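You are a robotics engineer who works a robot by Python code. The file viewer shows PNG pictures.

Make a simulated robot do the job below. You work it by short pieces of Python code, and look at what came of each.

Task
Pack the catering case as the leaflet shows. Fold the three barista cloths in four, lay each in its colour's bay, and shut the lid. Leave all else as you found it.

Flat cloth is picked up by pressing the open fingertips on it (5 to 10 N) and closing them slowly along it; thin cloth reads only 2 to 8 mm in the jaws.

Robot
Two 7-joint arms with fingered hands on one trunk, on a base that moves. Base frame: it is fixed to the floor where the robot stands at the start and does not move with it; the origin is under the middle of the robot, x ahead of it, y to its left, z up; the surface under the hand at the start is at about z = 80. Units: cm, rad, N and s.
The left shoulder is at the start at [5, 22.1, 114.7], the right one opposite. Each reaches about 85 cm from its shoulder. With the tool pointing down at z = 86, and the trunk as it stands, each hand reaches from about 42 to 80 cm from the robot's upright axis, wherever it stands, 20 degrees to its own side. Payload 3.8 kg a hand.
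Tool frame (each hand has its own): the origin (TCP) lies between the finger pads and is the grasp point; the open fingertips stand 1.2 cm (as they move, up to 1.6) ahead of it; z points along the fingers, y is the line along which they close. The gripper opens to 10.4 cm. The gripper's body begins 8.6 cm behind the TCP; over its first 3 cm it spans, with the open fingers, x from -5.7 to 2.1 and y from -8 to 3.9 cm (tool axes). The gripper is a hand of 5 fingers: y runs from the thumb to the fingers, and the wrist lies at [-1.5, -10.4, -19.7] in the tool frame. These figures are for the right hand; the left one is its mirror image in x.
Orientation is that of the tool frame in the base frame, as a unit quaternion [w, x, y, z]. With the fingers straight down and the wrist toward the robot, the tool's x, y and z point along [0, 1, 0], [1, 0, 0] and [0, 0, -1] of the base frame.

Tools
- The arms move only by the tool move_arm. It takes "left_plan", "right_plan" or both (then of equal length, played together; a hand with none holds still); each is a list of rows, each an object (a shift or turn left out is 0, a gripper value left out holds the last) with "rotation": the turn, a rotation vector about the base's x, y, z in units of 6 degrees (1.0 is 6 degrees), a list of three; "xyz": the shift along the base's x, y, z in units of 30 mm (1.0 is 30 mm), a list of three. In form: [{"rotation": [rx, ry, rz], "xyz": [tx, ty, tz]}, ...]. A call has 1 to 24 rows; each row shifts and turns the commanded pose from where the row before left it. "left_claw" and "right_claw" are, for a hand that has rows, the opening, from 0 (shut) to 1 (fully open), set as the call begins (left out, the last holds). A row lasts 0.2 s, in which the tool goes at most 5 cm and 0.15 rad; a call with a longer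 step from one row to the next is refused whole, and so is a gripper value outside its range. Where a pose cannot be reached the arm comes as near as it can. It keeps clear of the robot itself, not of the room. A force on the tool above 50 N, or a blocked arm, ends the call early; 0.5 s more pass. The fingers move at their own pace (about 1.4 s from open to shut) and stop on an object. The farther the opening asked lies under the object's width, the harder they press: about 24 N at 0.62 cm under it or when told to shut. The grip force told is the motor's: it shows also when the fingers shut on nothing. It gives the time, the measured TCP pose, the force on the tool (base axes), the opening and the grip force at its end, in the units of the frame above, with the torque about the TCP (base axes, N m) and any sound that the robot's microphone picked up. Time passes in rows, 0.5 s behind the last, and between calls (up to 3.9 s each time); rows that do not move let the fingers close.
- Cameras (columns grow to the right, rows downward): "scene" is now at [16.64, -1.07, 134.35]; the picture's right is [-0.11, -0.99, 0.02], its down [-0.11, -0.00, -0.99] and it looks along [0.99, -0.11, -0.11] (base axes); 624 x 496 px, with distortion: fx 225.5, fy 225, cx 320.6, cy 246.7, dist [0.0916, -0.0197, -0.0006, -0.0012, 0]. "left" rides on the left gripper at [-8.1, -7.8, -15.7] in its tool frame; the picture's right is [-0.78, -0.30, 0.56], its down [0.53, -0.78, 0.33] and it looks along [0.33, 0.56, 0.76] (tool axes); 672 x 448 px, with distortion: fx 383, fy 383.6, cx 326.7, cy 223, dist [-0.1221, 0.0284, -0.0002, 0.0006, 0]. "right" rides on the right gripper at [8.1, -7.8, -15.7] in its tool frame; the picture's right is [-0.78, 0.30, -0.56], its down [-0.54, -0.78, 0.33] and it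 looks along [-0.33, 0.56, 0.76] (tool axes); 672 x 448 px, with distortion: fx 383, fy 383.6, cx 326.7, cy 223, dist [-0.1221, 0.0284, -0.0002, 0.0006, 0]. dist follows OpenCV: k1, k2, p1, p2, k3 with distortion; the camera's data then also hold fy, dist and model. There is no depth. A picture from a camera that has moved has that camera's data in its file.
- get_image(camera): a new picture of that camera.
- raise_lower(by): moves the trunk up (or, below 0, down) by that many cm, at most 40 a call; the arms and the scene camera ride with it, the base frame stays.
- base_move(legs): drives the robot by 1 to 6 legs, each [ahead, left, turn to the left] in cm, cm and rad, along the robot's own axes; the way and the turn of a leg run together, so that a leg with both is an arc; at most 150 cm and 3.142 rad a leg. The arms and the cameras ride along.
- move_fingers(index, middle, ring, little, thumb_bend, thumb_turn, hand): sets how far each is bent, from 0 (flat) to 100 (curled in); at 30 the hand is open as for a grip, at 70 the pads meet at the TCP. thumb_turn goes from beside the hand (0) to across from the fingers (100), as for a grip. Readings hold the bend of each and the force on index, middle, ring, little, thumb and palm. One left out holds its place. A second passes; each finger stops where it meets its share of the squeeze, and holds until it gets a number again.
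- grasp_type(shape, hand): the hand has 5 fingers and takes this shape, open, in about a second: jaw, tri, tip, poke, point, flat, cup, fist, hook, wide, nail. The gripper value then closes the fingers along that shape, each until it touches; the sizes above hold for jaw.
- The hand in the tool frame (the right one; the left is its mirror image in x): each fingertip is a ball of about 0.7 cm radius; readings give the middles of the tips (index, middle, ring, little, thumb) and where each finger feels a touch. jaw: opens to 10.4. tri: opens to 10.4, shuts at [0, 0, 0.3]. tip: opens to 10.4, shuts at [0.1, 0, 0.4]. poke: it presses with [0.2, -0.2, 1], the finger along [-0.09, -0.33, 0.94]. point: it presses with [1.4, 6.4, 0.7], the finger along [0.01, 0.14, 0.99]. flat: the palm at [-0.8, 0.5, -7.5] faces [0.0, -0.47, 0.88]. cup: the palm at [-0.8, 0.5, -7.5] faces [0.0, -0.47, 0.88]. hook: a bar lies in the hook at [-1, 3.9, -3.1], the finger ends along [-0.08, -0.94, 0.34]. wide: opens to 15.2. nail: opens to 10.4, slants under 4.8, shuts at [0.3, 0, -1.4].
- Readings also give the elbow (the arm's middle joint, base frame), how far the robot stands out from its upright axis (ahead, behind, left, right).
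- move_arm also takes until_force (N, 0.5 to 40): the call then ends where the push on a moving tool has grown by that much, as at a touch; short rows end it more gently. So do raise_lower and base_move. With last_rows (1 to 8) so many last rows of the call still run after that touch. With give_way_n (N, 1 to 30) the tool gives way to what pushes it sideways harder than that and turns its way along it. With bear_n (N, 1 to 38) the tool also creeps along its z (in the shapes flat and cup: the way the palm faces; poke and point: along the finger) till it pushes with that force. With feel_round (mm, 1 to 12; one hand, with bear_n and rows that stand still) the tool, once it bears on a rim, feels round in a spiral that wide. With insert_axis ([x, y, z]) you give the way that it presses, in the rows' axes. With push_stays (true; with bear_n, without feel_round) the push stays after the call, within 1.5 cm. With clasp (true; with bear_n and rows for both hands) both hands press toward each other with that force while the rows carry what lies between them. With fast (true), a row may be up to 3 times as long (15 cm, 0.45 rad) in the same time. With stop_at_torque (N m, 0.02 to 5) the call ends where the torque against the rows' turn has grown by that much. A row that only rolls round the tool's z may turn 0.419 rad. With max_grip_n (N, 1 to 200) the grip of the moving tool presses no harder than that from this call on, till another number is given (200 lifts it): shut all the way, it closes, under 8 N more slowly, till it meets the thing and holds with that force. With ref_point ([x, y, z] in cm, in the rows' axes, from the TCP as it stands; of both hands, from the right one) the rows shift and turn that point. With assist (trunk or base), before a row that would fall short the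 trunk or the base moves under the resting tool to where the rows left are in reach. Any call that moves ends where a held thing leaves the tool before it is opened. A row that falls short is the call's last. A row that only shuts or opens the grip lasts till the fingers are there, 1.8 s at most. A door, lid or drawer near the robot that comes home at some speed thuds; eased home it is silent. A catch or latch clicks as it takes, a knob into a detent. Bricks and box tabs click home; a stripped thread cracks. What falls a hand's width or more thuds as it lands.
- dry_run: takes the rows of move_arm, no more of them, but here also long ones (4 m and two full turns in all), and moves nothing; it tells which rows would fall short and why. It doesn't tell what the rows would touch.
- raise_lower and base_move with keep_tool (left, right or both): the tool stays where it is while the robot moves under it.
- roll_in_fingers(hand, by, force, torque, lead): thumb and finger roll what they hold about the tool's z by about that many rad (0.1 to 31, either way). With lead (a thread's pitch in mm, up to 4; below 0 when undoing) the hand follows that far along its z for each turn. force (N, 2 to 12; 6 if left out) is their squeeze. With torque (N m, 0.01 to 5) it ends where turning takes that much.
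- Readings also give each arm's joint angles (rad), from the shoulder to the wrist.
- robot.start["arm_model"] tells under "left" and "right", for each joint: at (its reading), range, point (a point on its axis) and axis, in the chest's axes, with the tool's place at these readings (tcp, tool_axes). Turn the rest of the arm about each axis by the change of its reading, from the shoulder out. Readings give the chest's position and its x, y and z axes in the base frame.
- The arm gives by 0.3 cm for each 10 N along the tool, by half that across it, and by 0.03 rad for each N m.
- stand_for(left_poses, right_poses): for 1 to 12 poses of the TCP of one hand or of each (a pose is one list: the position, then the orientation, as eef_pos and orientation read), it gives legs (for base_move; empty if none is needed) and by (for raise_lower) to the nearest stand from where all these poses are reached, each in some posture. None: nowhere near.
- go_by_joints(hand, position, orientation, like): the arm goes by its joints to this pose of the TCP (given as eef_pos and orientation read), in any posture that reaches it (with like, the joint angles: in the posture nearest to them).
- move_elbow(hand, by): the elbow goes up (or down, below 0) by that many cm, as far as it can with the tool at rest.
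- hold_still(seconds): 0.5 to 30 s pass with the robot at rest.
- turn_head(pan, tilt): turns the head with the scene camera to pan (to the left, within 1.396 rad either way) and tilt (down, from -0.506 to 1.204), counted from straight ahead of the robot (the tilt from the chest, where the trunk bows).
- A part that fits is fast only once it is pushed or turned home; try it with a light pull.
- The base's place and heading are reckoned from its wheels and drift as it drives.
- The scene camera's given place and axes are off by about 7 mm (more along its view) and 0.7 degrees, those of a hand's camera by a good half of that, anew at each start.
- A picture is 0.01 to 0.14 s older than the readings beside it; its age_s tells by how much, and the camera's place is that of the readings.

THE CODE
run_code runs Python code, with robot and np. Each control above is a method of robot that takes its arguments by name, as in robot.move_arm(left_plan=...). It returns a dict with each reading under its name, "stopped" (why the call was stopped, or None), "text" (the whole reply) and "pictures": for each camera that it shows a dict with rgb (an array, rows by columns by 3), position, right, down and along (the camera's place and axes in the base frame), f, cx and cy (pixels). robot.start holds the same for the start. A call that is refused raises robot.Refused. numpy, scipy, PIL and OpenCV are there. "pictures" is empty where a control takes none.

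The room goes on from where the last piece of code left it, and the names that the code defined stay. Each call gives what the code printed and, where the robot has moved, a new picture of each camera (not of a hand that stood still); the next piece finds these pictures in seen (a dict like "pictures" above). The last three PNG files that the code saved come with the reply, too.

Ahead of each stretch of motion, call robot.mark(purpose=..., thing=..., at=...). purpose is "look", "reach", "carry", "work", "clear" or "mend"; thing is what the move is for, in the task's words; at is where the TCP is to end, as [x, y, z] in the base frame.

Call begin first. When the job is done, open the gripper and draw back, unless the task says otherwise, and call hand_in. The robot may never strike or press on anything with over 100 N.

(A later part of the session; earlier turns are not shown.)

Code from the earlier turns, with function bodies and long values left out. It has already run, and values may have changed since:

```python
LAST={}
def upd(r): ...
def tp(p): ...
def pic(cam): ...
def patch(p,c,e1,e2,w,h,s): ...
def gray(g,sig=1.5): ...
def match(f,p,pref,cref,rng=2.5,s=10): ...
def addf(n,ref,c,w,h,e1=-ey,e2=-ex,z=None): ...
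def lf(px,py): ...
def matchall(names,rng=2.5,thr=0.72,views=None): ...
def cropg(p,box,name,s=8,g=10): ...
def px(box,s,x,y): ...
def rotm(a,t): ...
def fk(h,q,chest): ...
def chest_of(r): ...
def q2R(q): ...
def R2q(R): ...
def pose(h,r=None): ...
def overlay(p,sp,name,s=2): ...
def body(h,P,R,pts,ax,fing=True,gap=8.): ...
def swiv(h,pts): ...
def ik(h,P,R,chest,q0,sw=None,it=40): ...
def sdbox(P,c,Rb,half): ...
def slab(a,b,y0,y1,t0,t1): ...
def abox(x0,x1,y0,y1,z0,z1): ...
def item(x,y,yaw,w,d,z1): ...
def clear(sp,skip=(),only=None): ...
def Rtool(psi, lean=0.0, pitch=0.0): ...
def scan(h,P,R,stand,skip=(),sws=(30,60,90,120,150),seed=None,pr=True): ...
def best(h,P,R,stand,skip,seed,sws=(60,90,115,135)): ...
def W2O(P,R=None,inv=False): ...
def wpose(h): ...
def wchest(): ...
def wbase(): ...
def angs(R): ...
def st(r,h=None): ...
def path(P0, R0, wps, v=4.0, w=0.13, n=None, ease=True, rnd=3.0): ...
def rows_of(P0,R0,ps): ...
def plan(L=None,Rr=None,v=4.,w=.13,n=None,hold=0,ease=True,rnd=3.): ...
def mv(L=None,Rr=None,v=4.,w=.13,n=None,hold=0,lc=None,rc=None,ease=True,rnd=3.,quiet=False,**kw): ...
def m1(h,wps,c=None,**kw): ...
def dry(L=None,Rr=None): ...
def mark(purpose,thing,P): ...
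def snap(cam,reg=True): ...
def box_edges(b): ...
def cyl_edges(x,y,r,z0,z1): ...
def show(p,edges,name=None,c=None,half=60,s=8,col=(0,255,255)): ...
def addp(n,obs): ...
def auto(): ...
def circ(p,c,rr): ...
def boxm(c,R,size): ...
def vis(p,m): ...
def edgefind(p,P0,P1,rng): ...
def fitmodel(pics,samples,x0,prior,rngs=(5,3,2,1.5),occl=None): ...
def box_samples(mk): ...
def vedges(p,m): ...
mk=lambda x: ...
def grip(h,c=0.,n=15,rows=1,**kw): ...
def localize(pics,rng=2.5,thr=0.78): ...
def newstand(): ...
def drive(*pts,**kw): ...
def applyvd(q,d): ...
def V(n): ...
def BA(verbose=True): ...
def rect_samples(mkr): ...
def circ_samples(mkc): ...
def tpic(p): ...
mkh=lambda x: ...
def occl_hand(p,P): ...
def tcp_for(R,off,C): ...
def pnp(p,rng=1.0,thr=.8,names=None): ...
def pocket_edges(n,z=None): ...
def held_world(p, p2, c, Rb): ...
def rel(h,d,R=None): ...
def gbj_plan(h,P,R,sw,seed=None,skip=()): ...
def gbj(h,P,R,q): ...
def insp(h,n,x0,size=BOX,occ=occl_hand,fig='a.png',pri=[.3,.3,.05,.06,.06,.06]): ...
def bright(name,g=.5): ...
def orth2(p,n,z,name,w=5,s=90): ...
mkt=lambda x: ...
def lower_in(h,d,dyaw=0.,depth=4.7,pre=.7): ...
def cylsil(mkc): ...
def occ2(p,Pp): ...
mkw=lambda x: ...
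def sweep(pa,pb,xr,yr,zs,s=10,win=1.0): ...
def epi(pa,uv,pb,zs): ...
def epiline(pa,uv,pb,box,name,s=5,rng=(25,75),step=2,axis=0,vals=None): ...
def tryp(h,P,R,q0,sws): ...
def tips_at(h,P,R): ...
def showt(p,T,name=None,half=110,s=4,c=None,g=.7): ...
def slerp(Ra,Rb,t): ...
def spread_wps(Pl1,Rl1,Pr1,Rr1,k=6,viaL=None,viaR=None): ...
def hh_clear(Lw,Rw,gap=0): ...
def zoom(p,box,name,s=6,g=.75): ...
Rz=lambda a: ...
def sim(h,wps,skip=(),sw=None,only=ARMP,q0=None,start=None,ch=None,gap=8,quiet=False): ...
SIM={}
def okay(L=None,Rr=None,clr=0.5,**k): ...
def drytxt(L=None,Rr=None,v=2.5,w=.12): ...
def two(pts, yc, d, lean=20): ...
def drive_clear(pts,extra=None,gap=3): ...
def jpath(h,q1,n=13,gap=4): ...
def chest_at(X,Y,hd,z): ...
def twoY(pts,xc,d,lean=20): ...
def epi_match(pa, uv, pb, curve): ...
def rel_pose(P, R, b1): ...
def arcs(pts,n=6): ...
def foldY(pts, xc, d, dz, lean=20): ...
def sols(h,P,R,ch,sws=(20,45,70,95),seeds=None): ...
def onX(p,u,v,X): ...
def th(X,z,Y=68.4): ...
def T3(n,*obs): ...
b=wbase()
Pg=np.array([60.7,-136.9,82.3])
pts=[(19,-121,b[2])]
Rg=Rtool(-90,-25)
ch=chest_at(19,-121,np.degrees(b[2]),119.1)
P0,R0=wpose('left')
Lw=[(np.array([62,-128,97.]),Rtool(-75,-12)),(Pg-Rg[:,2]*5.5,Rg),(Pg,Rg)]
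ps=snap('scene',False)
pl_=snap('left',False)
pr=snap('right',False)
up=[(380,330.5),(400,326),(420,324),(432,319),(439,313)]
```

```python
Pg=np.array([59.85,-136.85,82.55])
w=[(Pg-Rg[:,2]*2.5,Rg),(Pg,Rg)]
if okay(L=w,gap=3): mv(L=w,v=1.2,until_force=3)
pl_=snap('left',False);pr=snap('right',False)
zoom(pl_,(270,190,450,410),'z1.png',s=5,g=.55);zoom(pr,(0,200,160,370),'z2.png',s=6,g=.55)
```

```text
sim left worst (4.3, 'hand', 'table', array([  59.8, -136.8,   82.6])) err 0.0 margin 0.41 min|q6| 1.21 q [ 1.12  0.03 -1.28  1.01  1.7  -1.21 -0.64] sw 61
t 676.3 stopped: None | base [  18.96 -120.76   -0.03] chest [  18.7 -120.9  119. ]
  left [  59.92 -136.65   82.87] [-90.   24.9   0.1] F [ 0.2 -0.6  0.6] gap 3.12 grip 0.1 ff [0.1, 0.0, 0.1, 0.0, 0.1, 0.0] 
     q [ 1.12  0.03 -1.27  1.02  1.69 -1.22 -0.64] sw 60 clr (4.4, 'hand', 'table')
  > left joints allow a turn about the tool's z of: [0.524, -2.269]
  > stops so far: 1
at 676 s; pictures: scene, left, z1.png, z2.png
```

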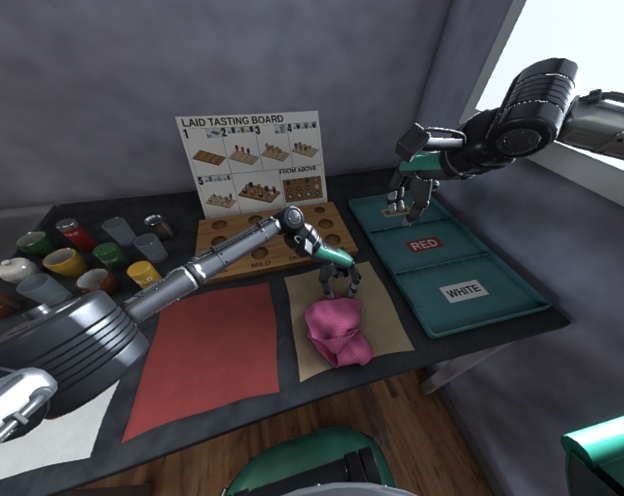

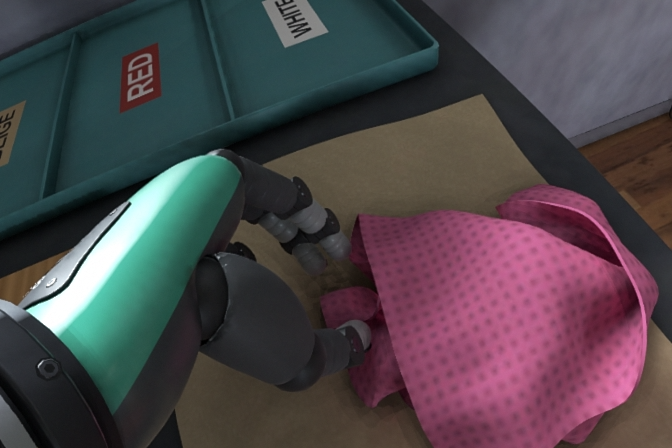

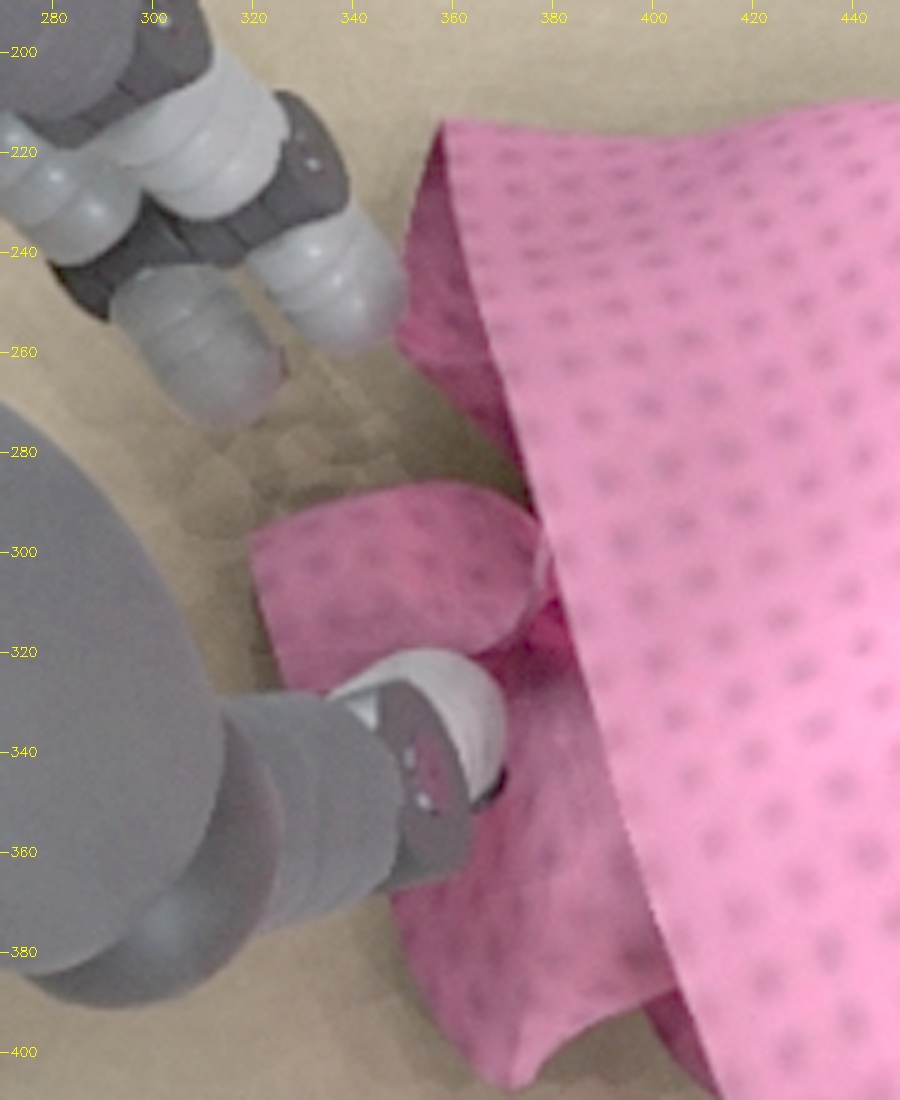

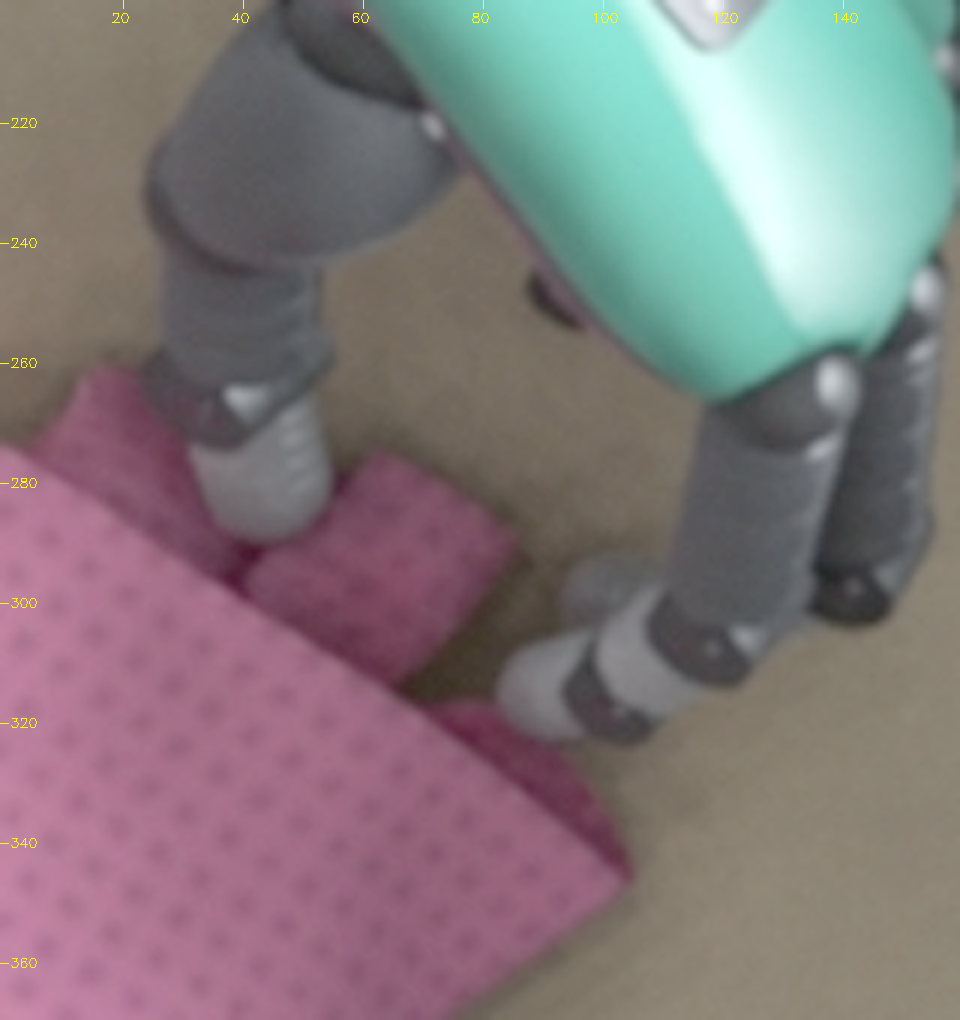

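```python
T3('tip',(pl_,327,328),(pr,63,274));T3('low',(pl_,320,297),(pr,86,290))
mark('mend','corner of the pink cloth',Pg+[0,1,2])
mv(L=[(Pg+[.7,.9,2.3],Rg)],v=1.2)
pl_=snap('left',False);pr=snap('right',False)
zoom(pl_,(270,190,450,410),'z1.png',s=5,g=.55);zoom(pr,(0,200,160,370),'z2.png',s=6,g=.55)
```

```text
tip [  60.7 -135.9   81.9] [[-1.1, 0.1], [-0.5, 0.5]]
low [  60.6 -138.1   80.7] [[-0.7, 0.1], [-0.3, 0.3]]
t 677.7 stopped: None | base [  18.96 -120.76   -0.03] chest [  18.6 -121.   119. ]
  left [  60.52 -136.07   84.83] [-90.   24.7   0.1] F [-0.7  0.2 -0.2] gap 3.12 grip 0.0 ff [0.1, 0.1, 0.1, 0.0, 0.1, 0.0] 
     q [ 1.16  0.06 -1.28  1.06  1.73 -1.24 -0.61] sw 62 clr (6.0, 'hand', 'board')
  > left joints allow a turn about the tool's z of: [0.524, -2.269]
  > stops so far: 1
at 678 s; pictures: scene, left, z1.png, z2.png
```

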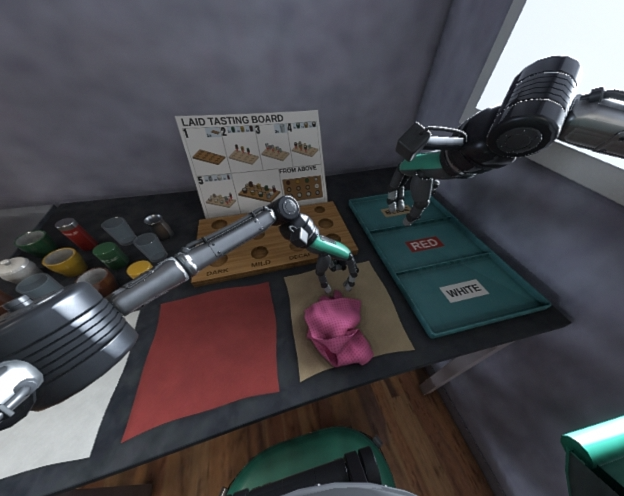

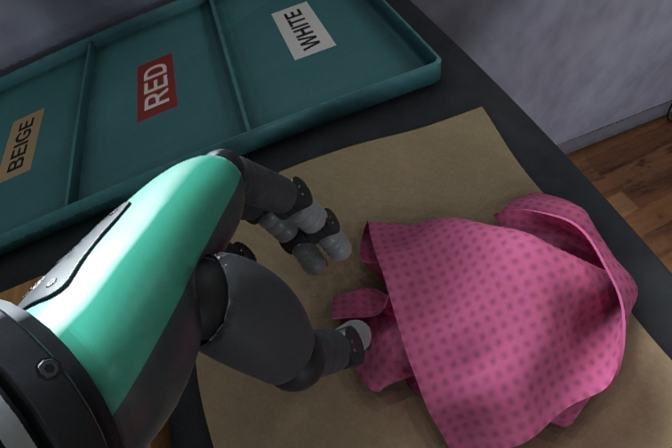

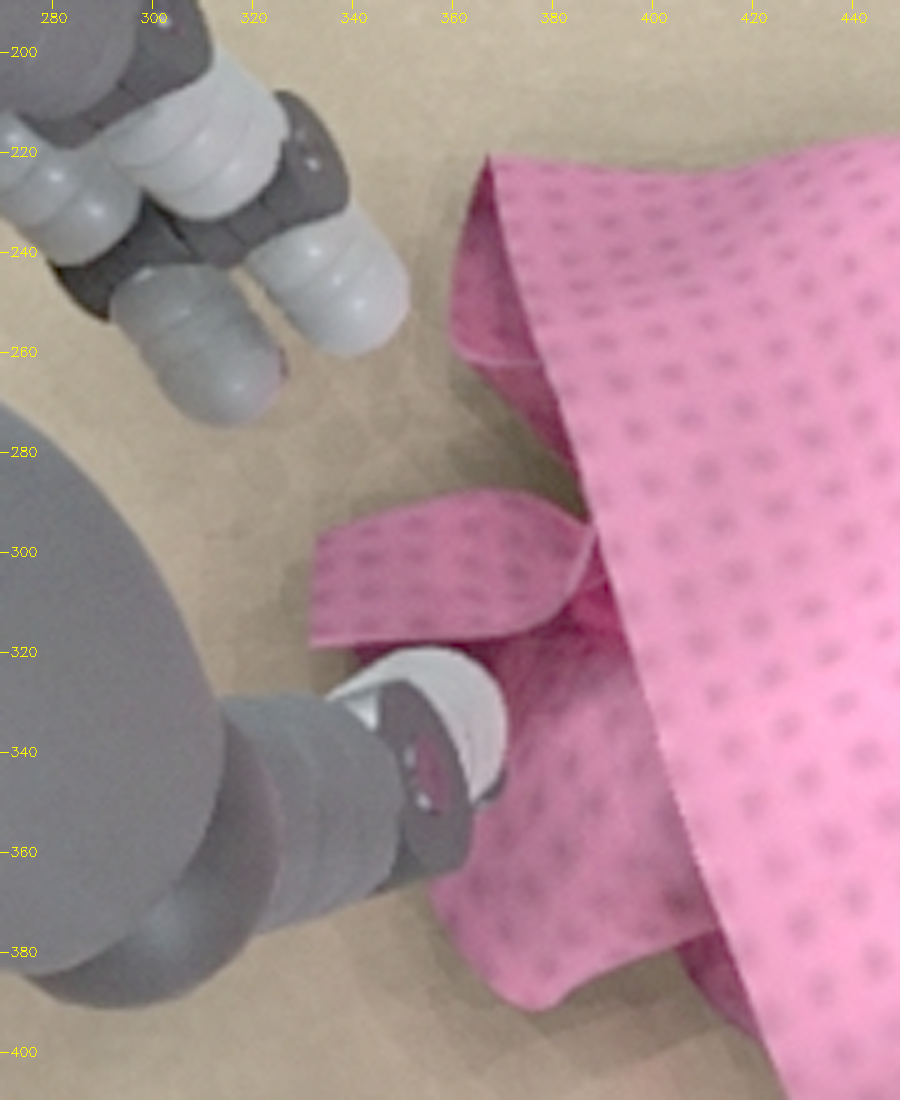

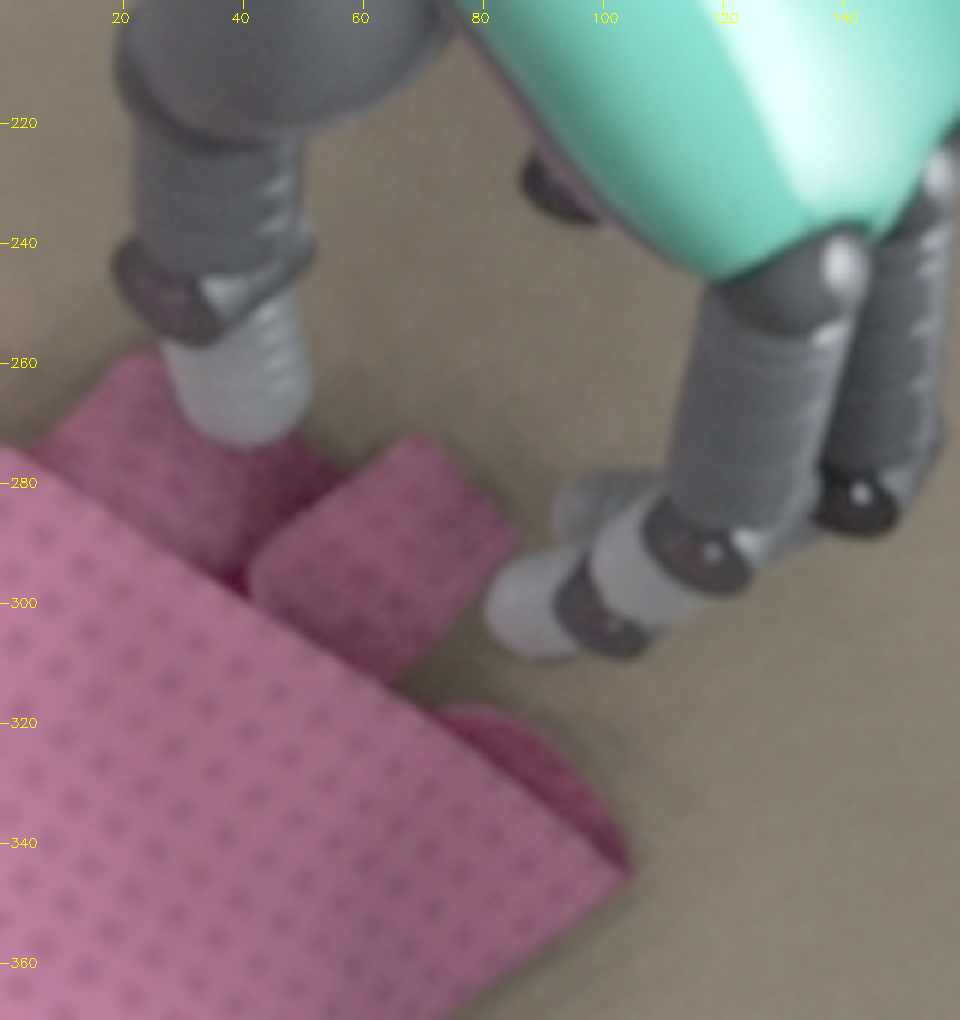

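```python
T3('tip',(pl_,331,319),(pr,69,272));print('upper',epi_match(pr,(52,285),pl_,[(331,319),(360,318),(375,315),(383,309)]))
Pg=np.array([60.0,-136.05,82.3])
mv(L=[(Pg,Rg)],v=1.0)
pl_=snap('left',False);pr=snap('right',False)
zoom(pl_,(270,190,450,410),'z1.png',s=5,g=.55);zoom(pr,(0,200,160,370),'z2.png',s=6,g=.55)
```

```text
tip [  61.1 -136.3   82.4] [[0.5, -0.0], [0.3, -0.3]]
upper (array([  59.5, -135.7,   82.4]), np.float64(0.1), array([362., 318.]))
t 679.2 stopped: None | base [  18.96 -120.76   -0.03] chest [  18.6 -121.   119. ]
  left [  59.92 -136.19   82.3 ] [-90.1  25.4   0.1] F [-0.1  0.   0.2] gap 3.12 grip 0.1 ff [0.0, 0.1, 0.1, 0.0, 0.0, 0.1] 
     q [ 1.12  0.04 -1.28  1.01  1.72 -1.22 -0.66] sw 61 clr (4.0, 'hand', 'table')
  > left joints allow a turn about the tool's z of: [0.349, -2.269]
  > stops so far: 1
at 679 s; pictures: scene, left, z1.png, z2.png
```

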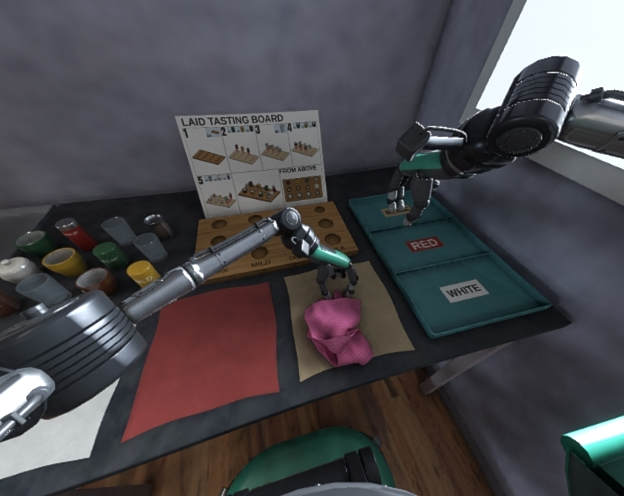

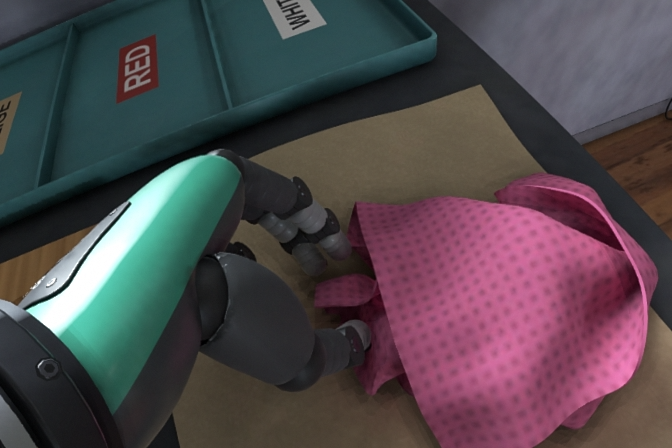

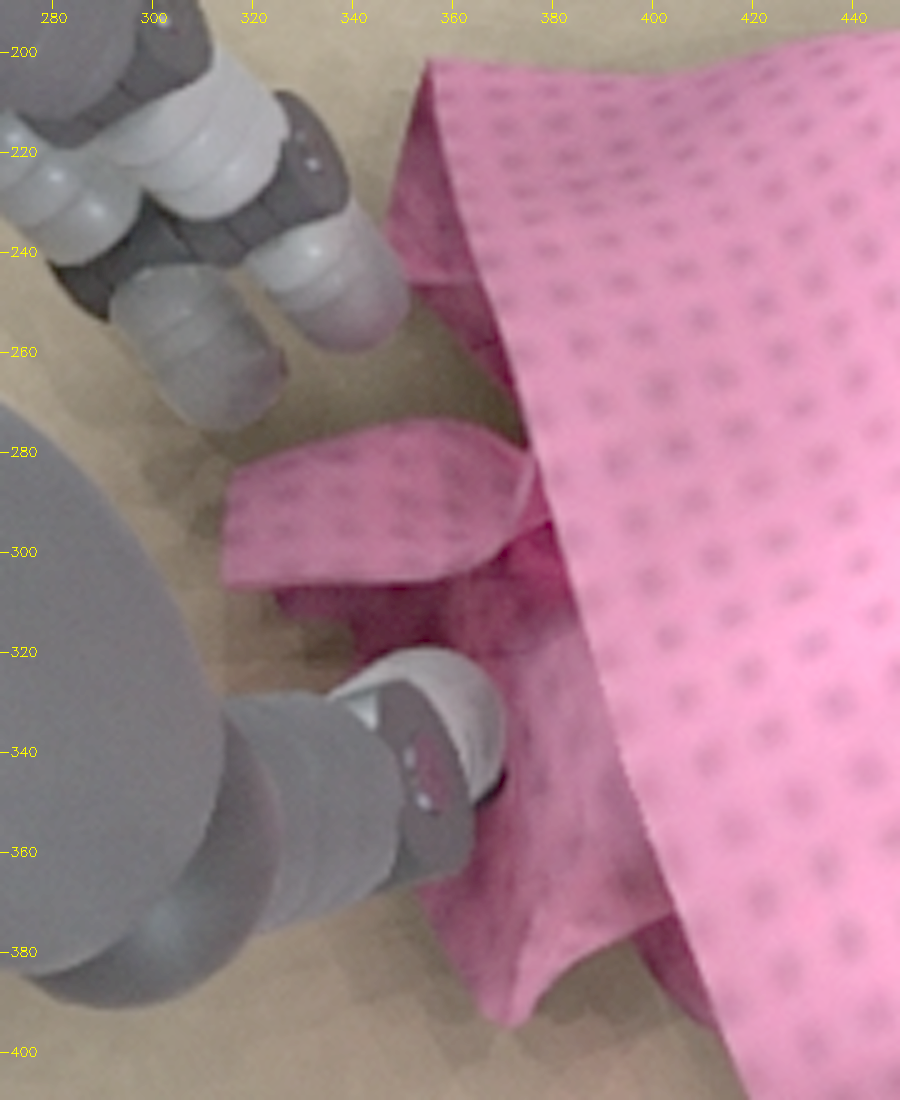

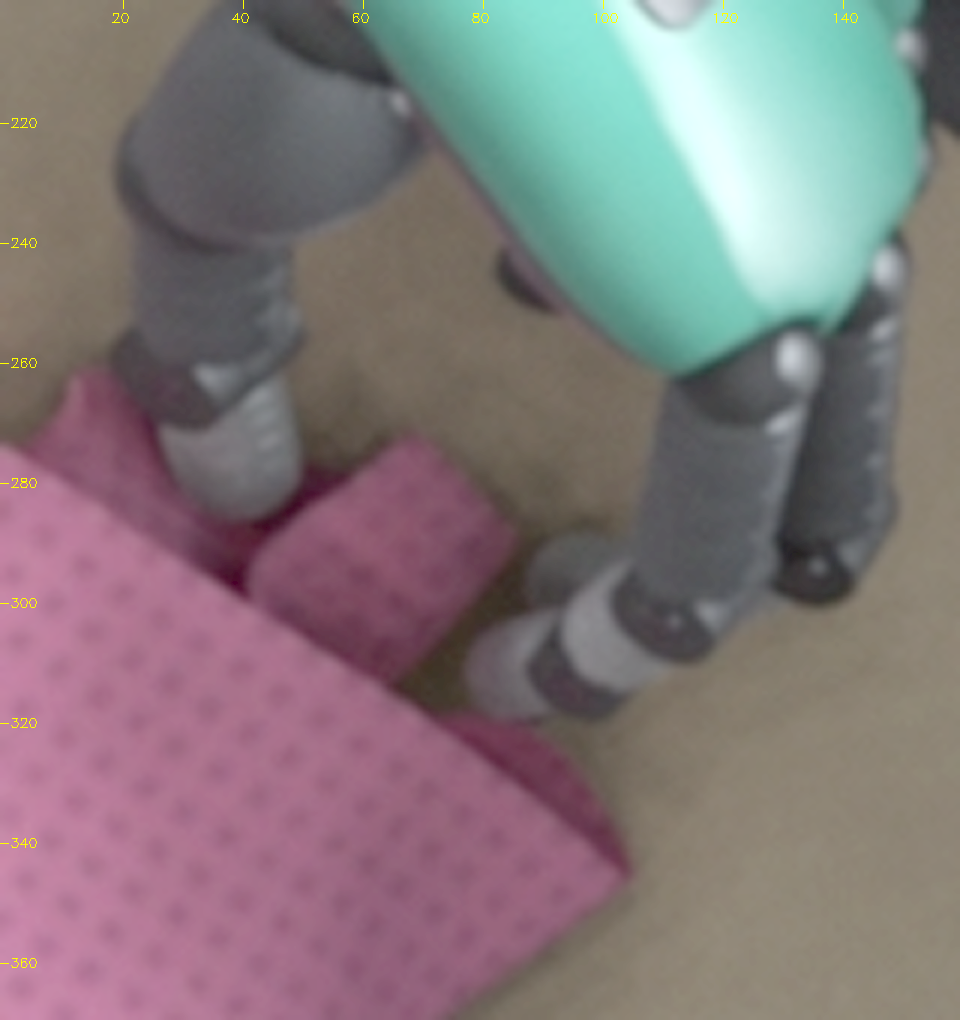

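```python
mark('reach','corner of the pink cloth',[60,-137.9,82.3])
mv(L=[(np.array([60.05,-136.8,82.0]),Rg),(np.array([60.05,-138.0,82.1]),Rg)],v=.45,rnd=.3)
pl_=snap('left',False);pr=snap('right',False)
zoom(pl_,(270,190,450,410),'z1.png',s=5,g=.55);zoom(pr,(0,200,160,370),'z2.png',s=6,g=.55)
```

```text
t 680.8 stopped: None | base [  18.96 -120.76   -0.03] chest [  18.6 -121.   119. ]
  left [  60.16 -137.88   81.93] [-89.9  24.8  -0.4] F [ 0.9 -0.7 -0.8] gap 3.12 grip 0.0 ff [0.0, 0.0, 0.0, 0.0, 0.1, 0.0] 
     q [ 1.13 -0.03 -1.28  0.93  1.7  -1.21 -0.67] sw 60 clr (3.6, 'hand', 'table')
  > left joints allow a turn about the tool's z of: [0.349, -2.094]
  > stops so far: 1
at 681 s; pictures: scene, left, z1.png, z2.png
```

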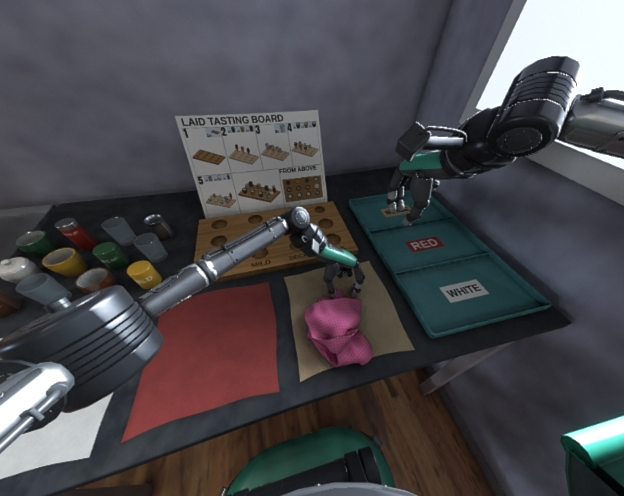

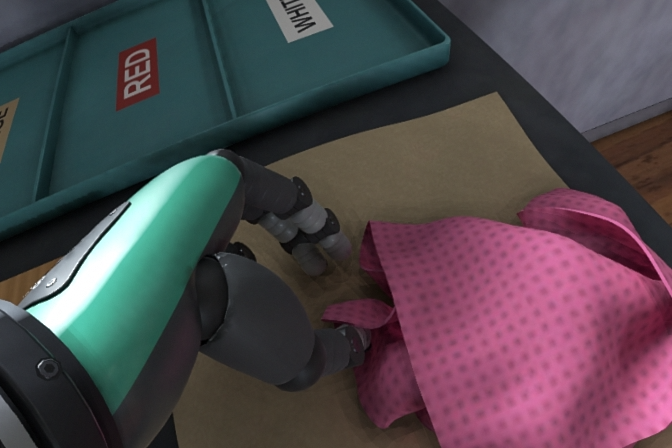

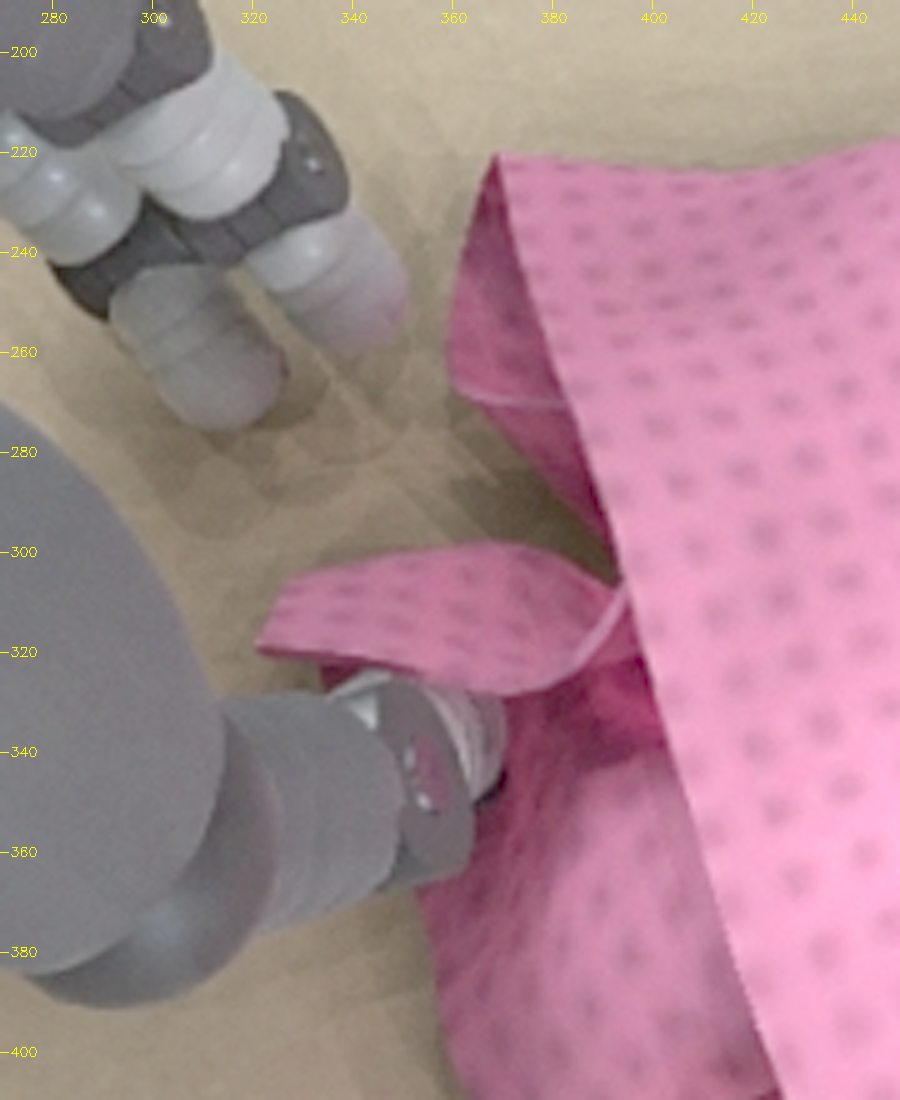

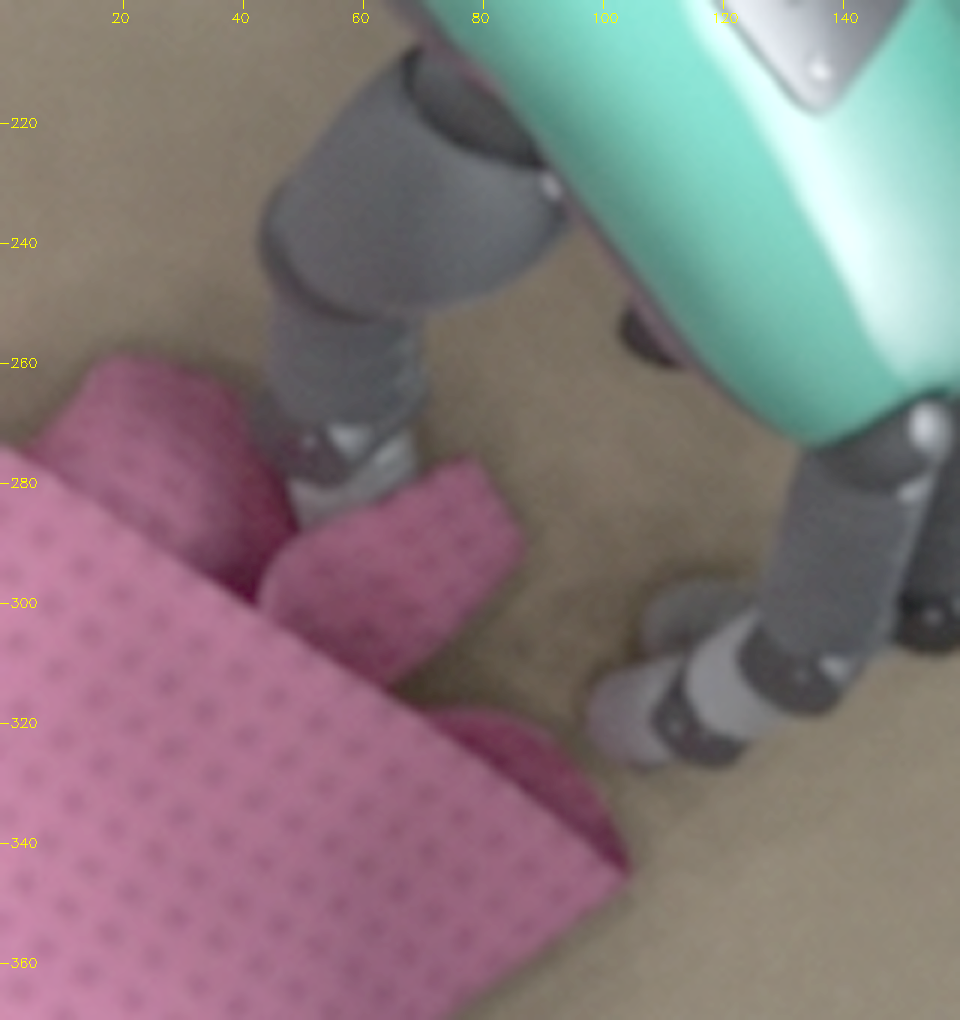

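```python
mv(L=[(np.array([59.9,-137.9,82.05]),Rg)],n=1,ease=False,lc=.12,quiet=True)
r=grip('left',0.,20)
pl_=snap('left',False);zoom(pl_,(270,190,450,410),'z1.png',s=5,g=.55)
w=[(np.array([61.5,-137.5,86.]),Rg),(np.array([61,-135.5,94.]),Rtool(-85,-15))]
mark('carry','pink cloth',w[-1][0])
if okay(L=w,gap=0): mv(L=w,v=2)
```

```text
t 682.7 stopped: None | base [  18.96 -120.76   -0.03] chest [  18.6 -121.   119. ]
  left [  59.79 -138.06   82.05] [-89.9  25.    0.1] F [0.  0.  0.9] gap 0.0 grip 0.0 ff [0.0, 0.0, 0.0, 0.1, 0.0, 0.1] 
     q [ 1.13 -0.02 -1.28  0.95  1.7  -1.21 -0.66] sw 60 clr (3.8, 'hand', 'table')
  > left joints allow a turn about the tool's z of: [0.349, -2.094]
  > stops so far: 1
  tips [[-0.94, 0.61, 0.59], [0.87, 0.67, 0.37], [2.55, -0.68, -5.49], [3.59, -0.8, -6.2], [0.1, -0.88, 0.32]]
sim left worst (5.2, 'hand', 'board', array([  60.5, -137.8,   83.7])) err 0.0 margin 0.39 min|q6| 1.2 q [ 1.29  0.22 -1.25  1.43  1.6  -1.2  -0.31] sw 66
t 685.3 stopped: None | base [  18.96 -120.76   -0.03] chest [  18.6 -120.8  119. ]
  left [  61.06 -135.26   94.14] [-85.1  15.    0.2] F [0.4 0.2 0.2] gap 0.0 grip 19.8 ff [0.1, 0.0, 0.1, 0.0, 0.0, 0.1] 
     q [ 1.28  0.22 -1.24  1.43  1.6  -1.2  -0.31] sw 65 clr (14.1, 'hand', 'board')
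  > left joints allow a turn about the tool's z of: [1.047, -2.269]
  > stops so far: 1
at 685 s; pictures: scene, left, z1.png
```

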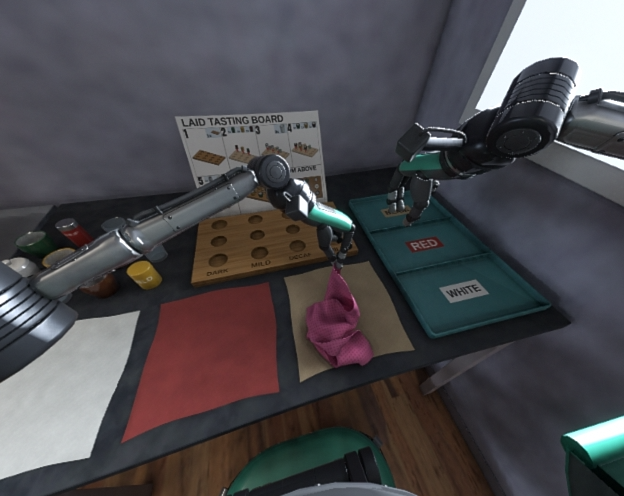

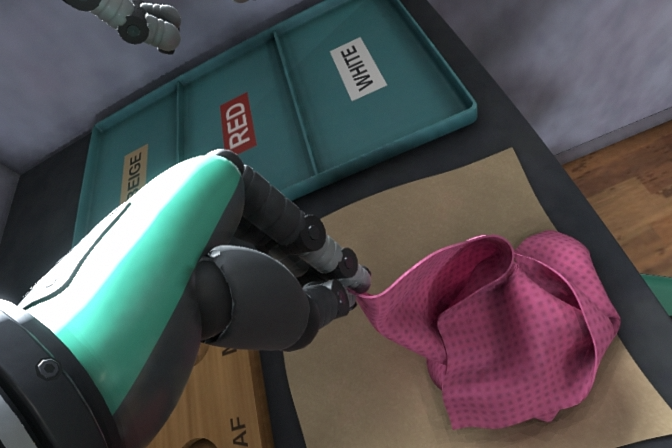

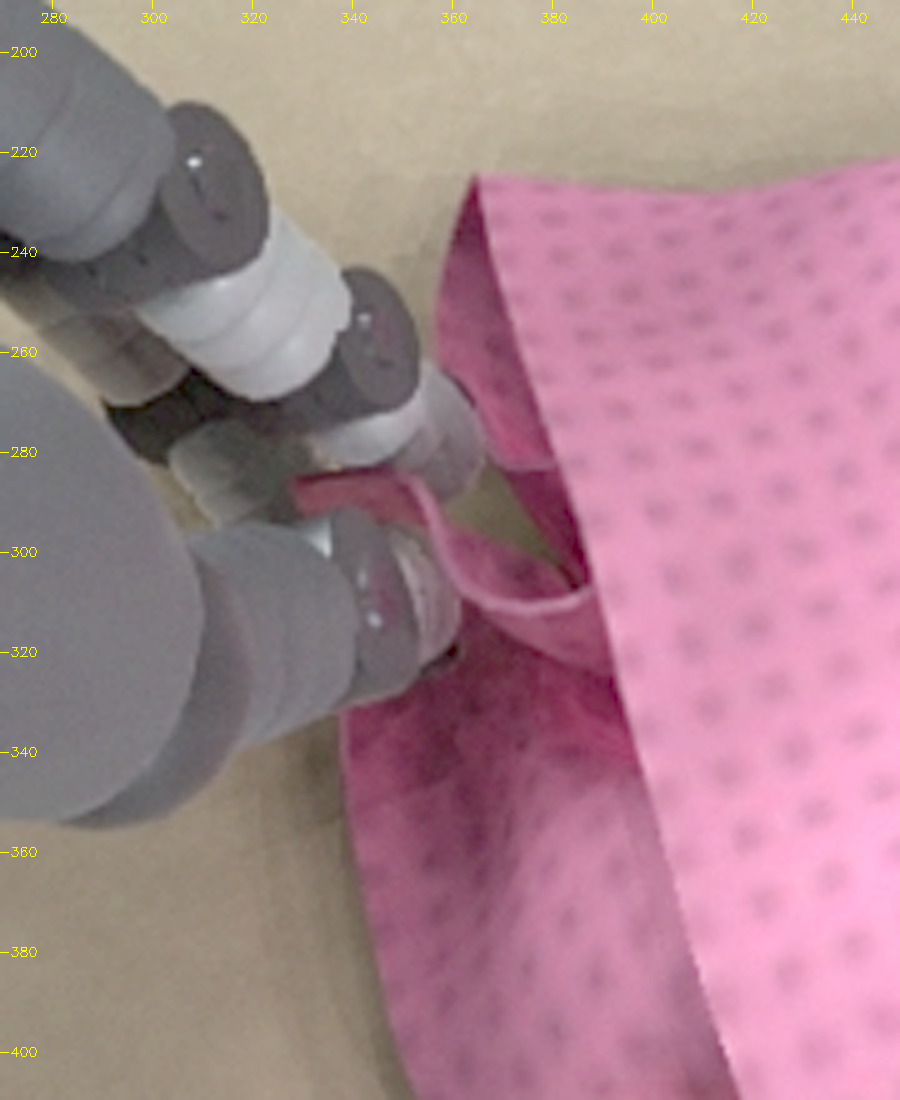

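```python
w=[(np.array([60.,-131,104.]),Rtool(-65,-5)),(np.array([61,-124,112.]),Rtool(-35,0)),(np.array([62,-119,113.5]),Rtool(-10,0))]
if okay(L=w,gap=0):
    mark('carry','pink cloth',[62,-119,120])
    mv(L=w,v=2.6,w=.12)
    st(upd(robot.raise_lower(by=6.5)))
```

```text
sim left worst (15.9, 'hand', 'board', array([  60.9, -134.5,   95.9])) err 0.0 margin 0.26 min|q6| 1.18 q [ 1.73  0.6  -1.17  2.08  1.19 -1.74  1.22] sw 81
t 688.5 stopped: None | base [  18.96 -120.76   -0.03] chest [  18.6 -120.8  119. ]
  left [  62.04 -118.97  113.53] [-10.1   0.1  -0.3] F [ 0.2 -0.2  0.7] gap 0.0 grip 19.7 ff [0.0, 0.1, 0.0, 0.0, 0.0, 0.1] 
     q [ 1.74  0.61 -1.18  2.08  1.21 -1.73  1.22] sw 82 clr (31.6, 'elbow', 'bottles')
  > left joints allow a turn about the tool's z of: [3.491, -2.443]
  > stops so far: 1
t 690.2 stopped: None | base [  18.96 -120.76   -0.03] chest [  17.1 -120.9  125.8]
  left [  61.97 -119.13  119.83] [-10.2  -0.1   0.1] F [ 0.4 -0.1 -0.3] gap 0.0 grip 19.8 ff [0.1, 0.1, 0.1, 0.0, 0.1, 0.0] 
     q [ 1.4   0.46 -0.92  2.04  0.96 -1.92  1.06] sw 64 clr (32.0, 'elbow', 'bottles')
  right [  61.93 -147.95  110.39] [-1.6 -0.1 -0.1] F [0.3 0.2 0.5] gap 3.0 grip 0.0 ff [0.0, 0.0, 0.0, 0.1, 0.0, 0.0] 
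     q [ 1.04  1.35 -0.81  2.26  1.11 -1.38  0.87] sw 80 clr (7.4, 'elbow', 'wallR')
  > stops so far: 1
at 690 s; pictures: scene, right, left
```

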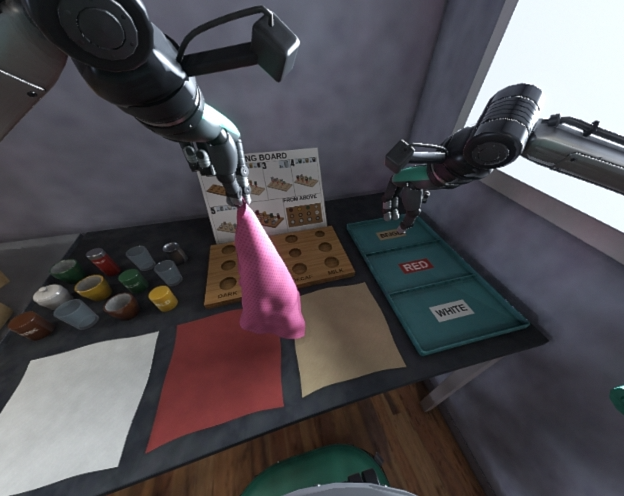

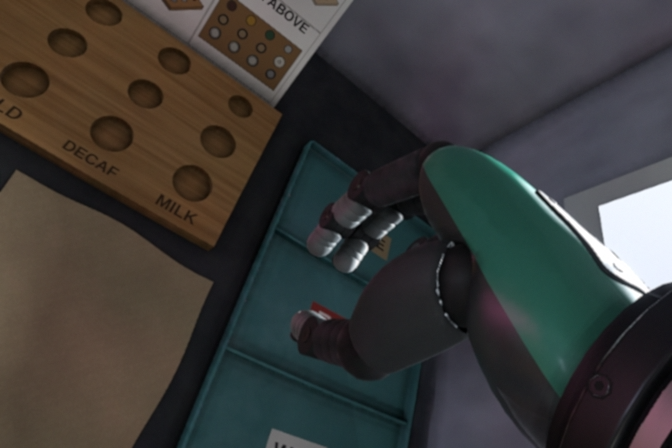

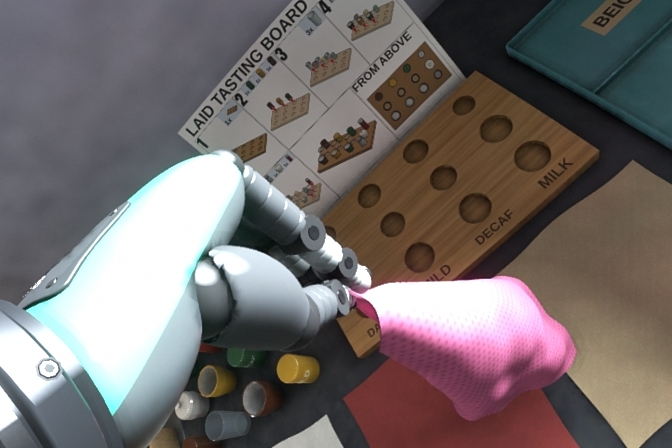

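```python
Pp=np.array([65.,-136.,99.5]);Rp=Rtool(-6,76)
qP,ep,er=ik('right',Pp,Rp,wchest(),np.array([0.0,0.5,-0.15,1.9,1.55,-0.6,0.37]),np.radians(35),100);print(np.round(qP,2),ep)
jpath('right',qP,n=7)
q0=np.array(LAST['right_joint angles'])
if ep<.1 and min(clear(body('right',*fk('right',q0+(qP-q0)*t,wchest())))[0] for t in np.linspace(0,1,12))>4:
    mark('reach','second corner of the pink cloth',Pp)
    gbj('right',Pp,Rp,qP)
```

```text
[-0.08  0.5   0.01  1.9   1.6  -0.77  0.32] 0.0001668303067477802
[  61.9 -148.   110.4] dev 0.0 (7.4, 'elbow', 'wallR') other 11.6 maxY -136.9
[  62.5 -141.7  108.3] dev 2.7 (8.5, 'elbow', 'wallR') other 10.7 maxY -135.2
[  62.6 -136.4  106.9] dev 5.3 (10.0, 'elbow', 'wallR') other 11.0 maxY -134.2
[  62.8 -132.8  106.1] dev 7.2 (11.9, 'elbow', 'wallR') other 13.0 maxY -130.6
[  63.5 -131.4  105.2] dev 7.4 (14.2, 'elbow', 'wallR') other 15.9 maxY -129.3
[  64.5 -132.5  103.3] dev 5.2 (16.0, 'fing', 'board') other 18.3 maxY -130.8
[  65.  -136.    99.5] dev 0.0 (11.8, 'fing', 'board') other 23.8 maxY -134.6
t 694.0 stopped: None | base [  18.96 -120.76   -0.03] chest [  17.  -120.8  125.6]
  right [  64.99 -136.02   99.53] [ -5.8 -76.    0.1] F [-0.2 -1.  -0.6] gap 3.0 grip 0.0 ff [0.0, 0.0, 0.0, 0.1, 0.0, 0.0] 
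     q [-0.08  0.5   0.01  1.91  1.6  -0.77  0.32] sw 35 clr (13.0, 'hand', 'board')
  > stops so far: 1
at 694 s; pictures: scene, right
```

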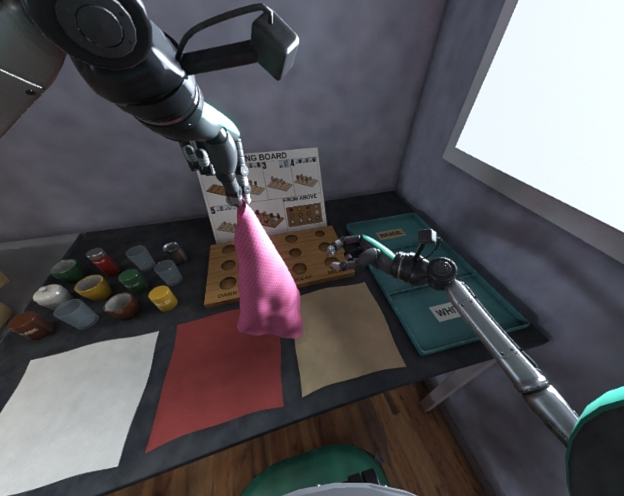

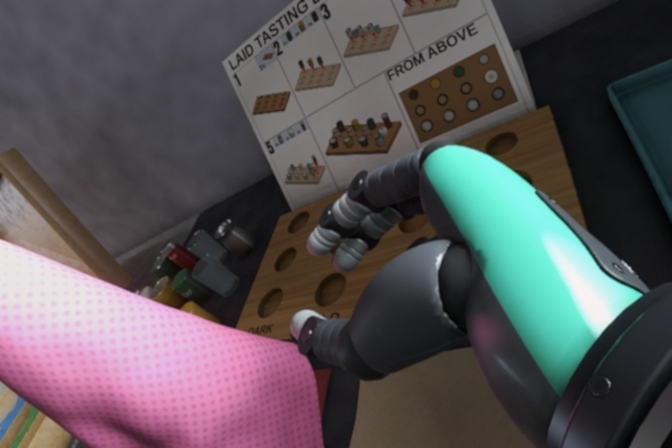

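```python
ps=snap('scene',False);pl_=snap('left',False);pr=snap('right',False)
zoom(ps,(215,185,325,355),'z1.png',s=6,g=1.2);zoom(pl_,(320,250,600,440),'z2.png',s=4,g=1.6);zoom(pr,(0,60,330,448),'z3.png',s=3,g=.8)
```

```text
at 694 s; pictures: z1.png, z2.png, z3.png
```

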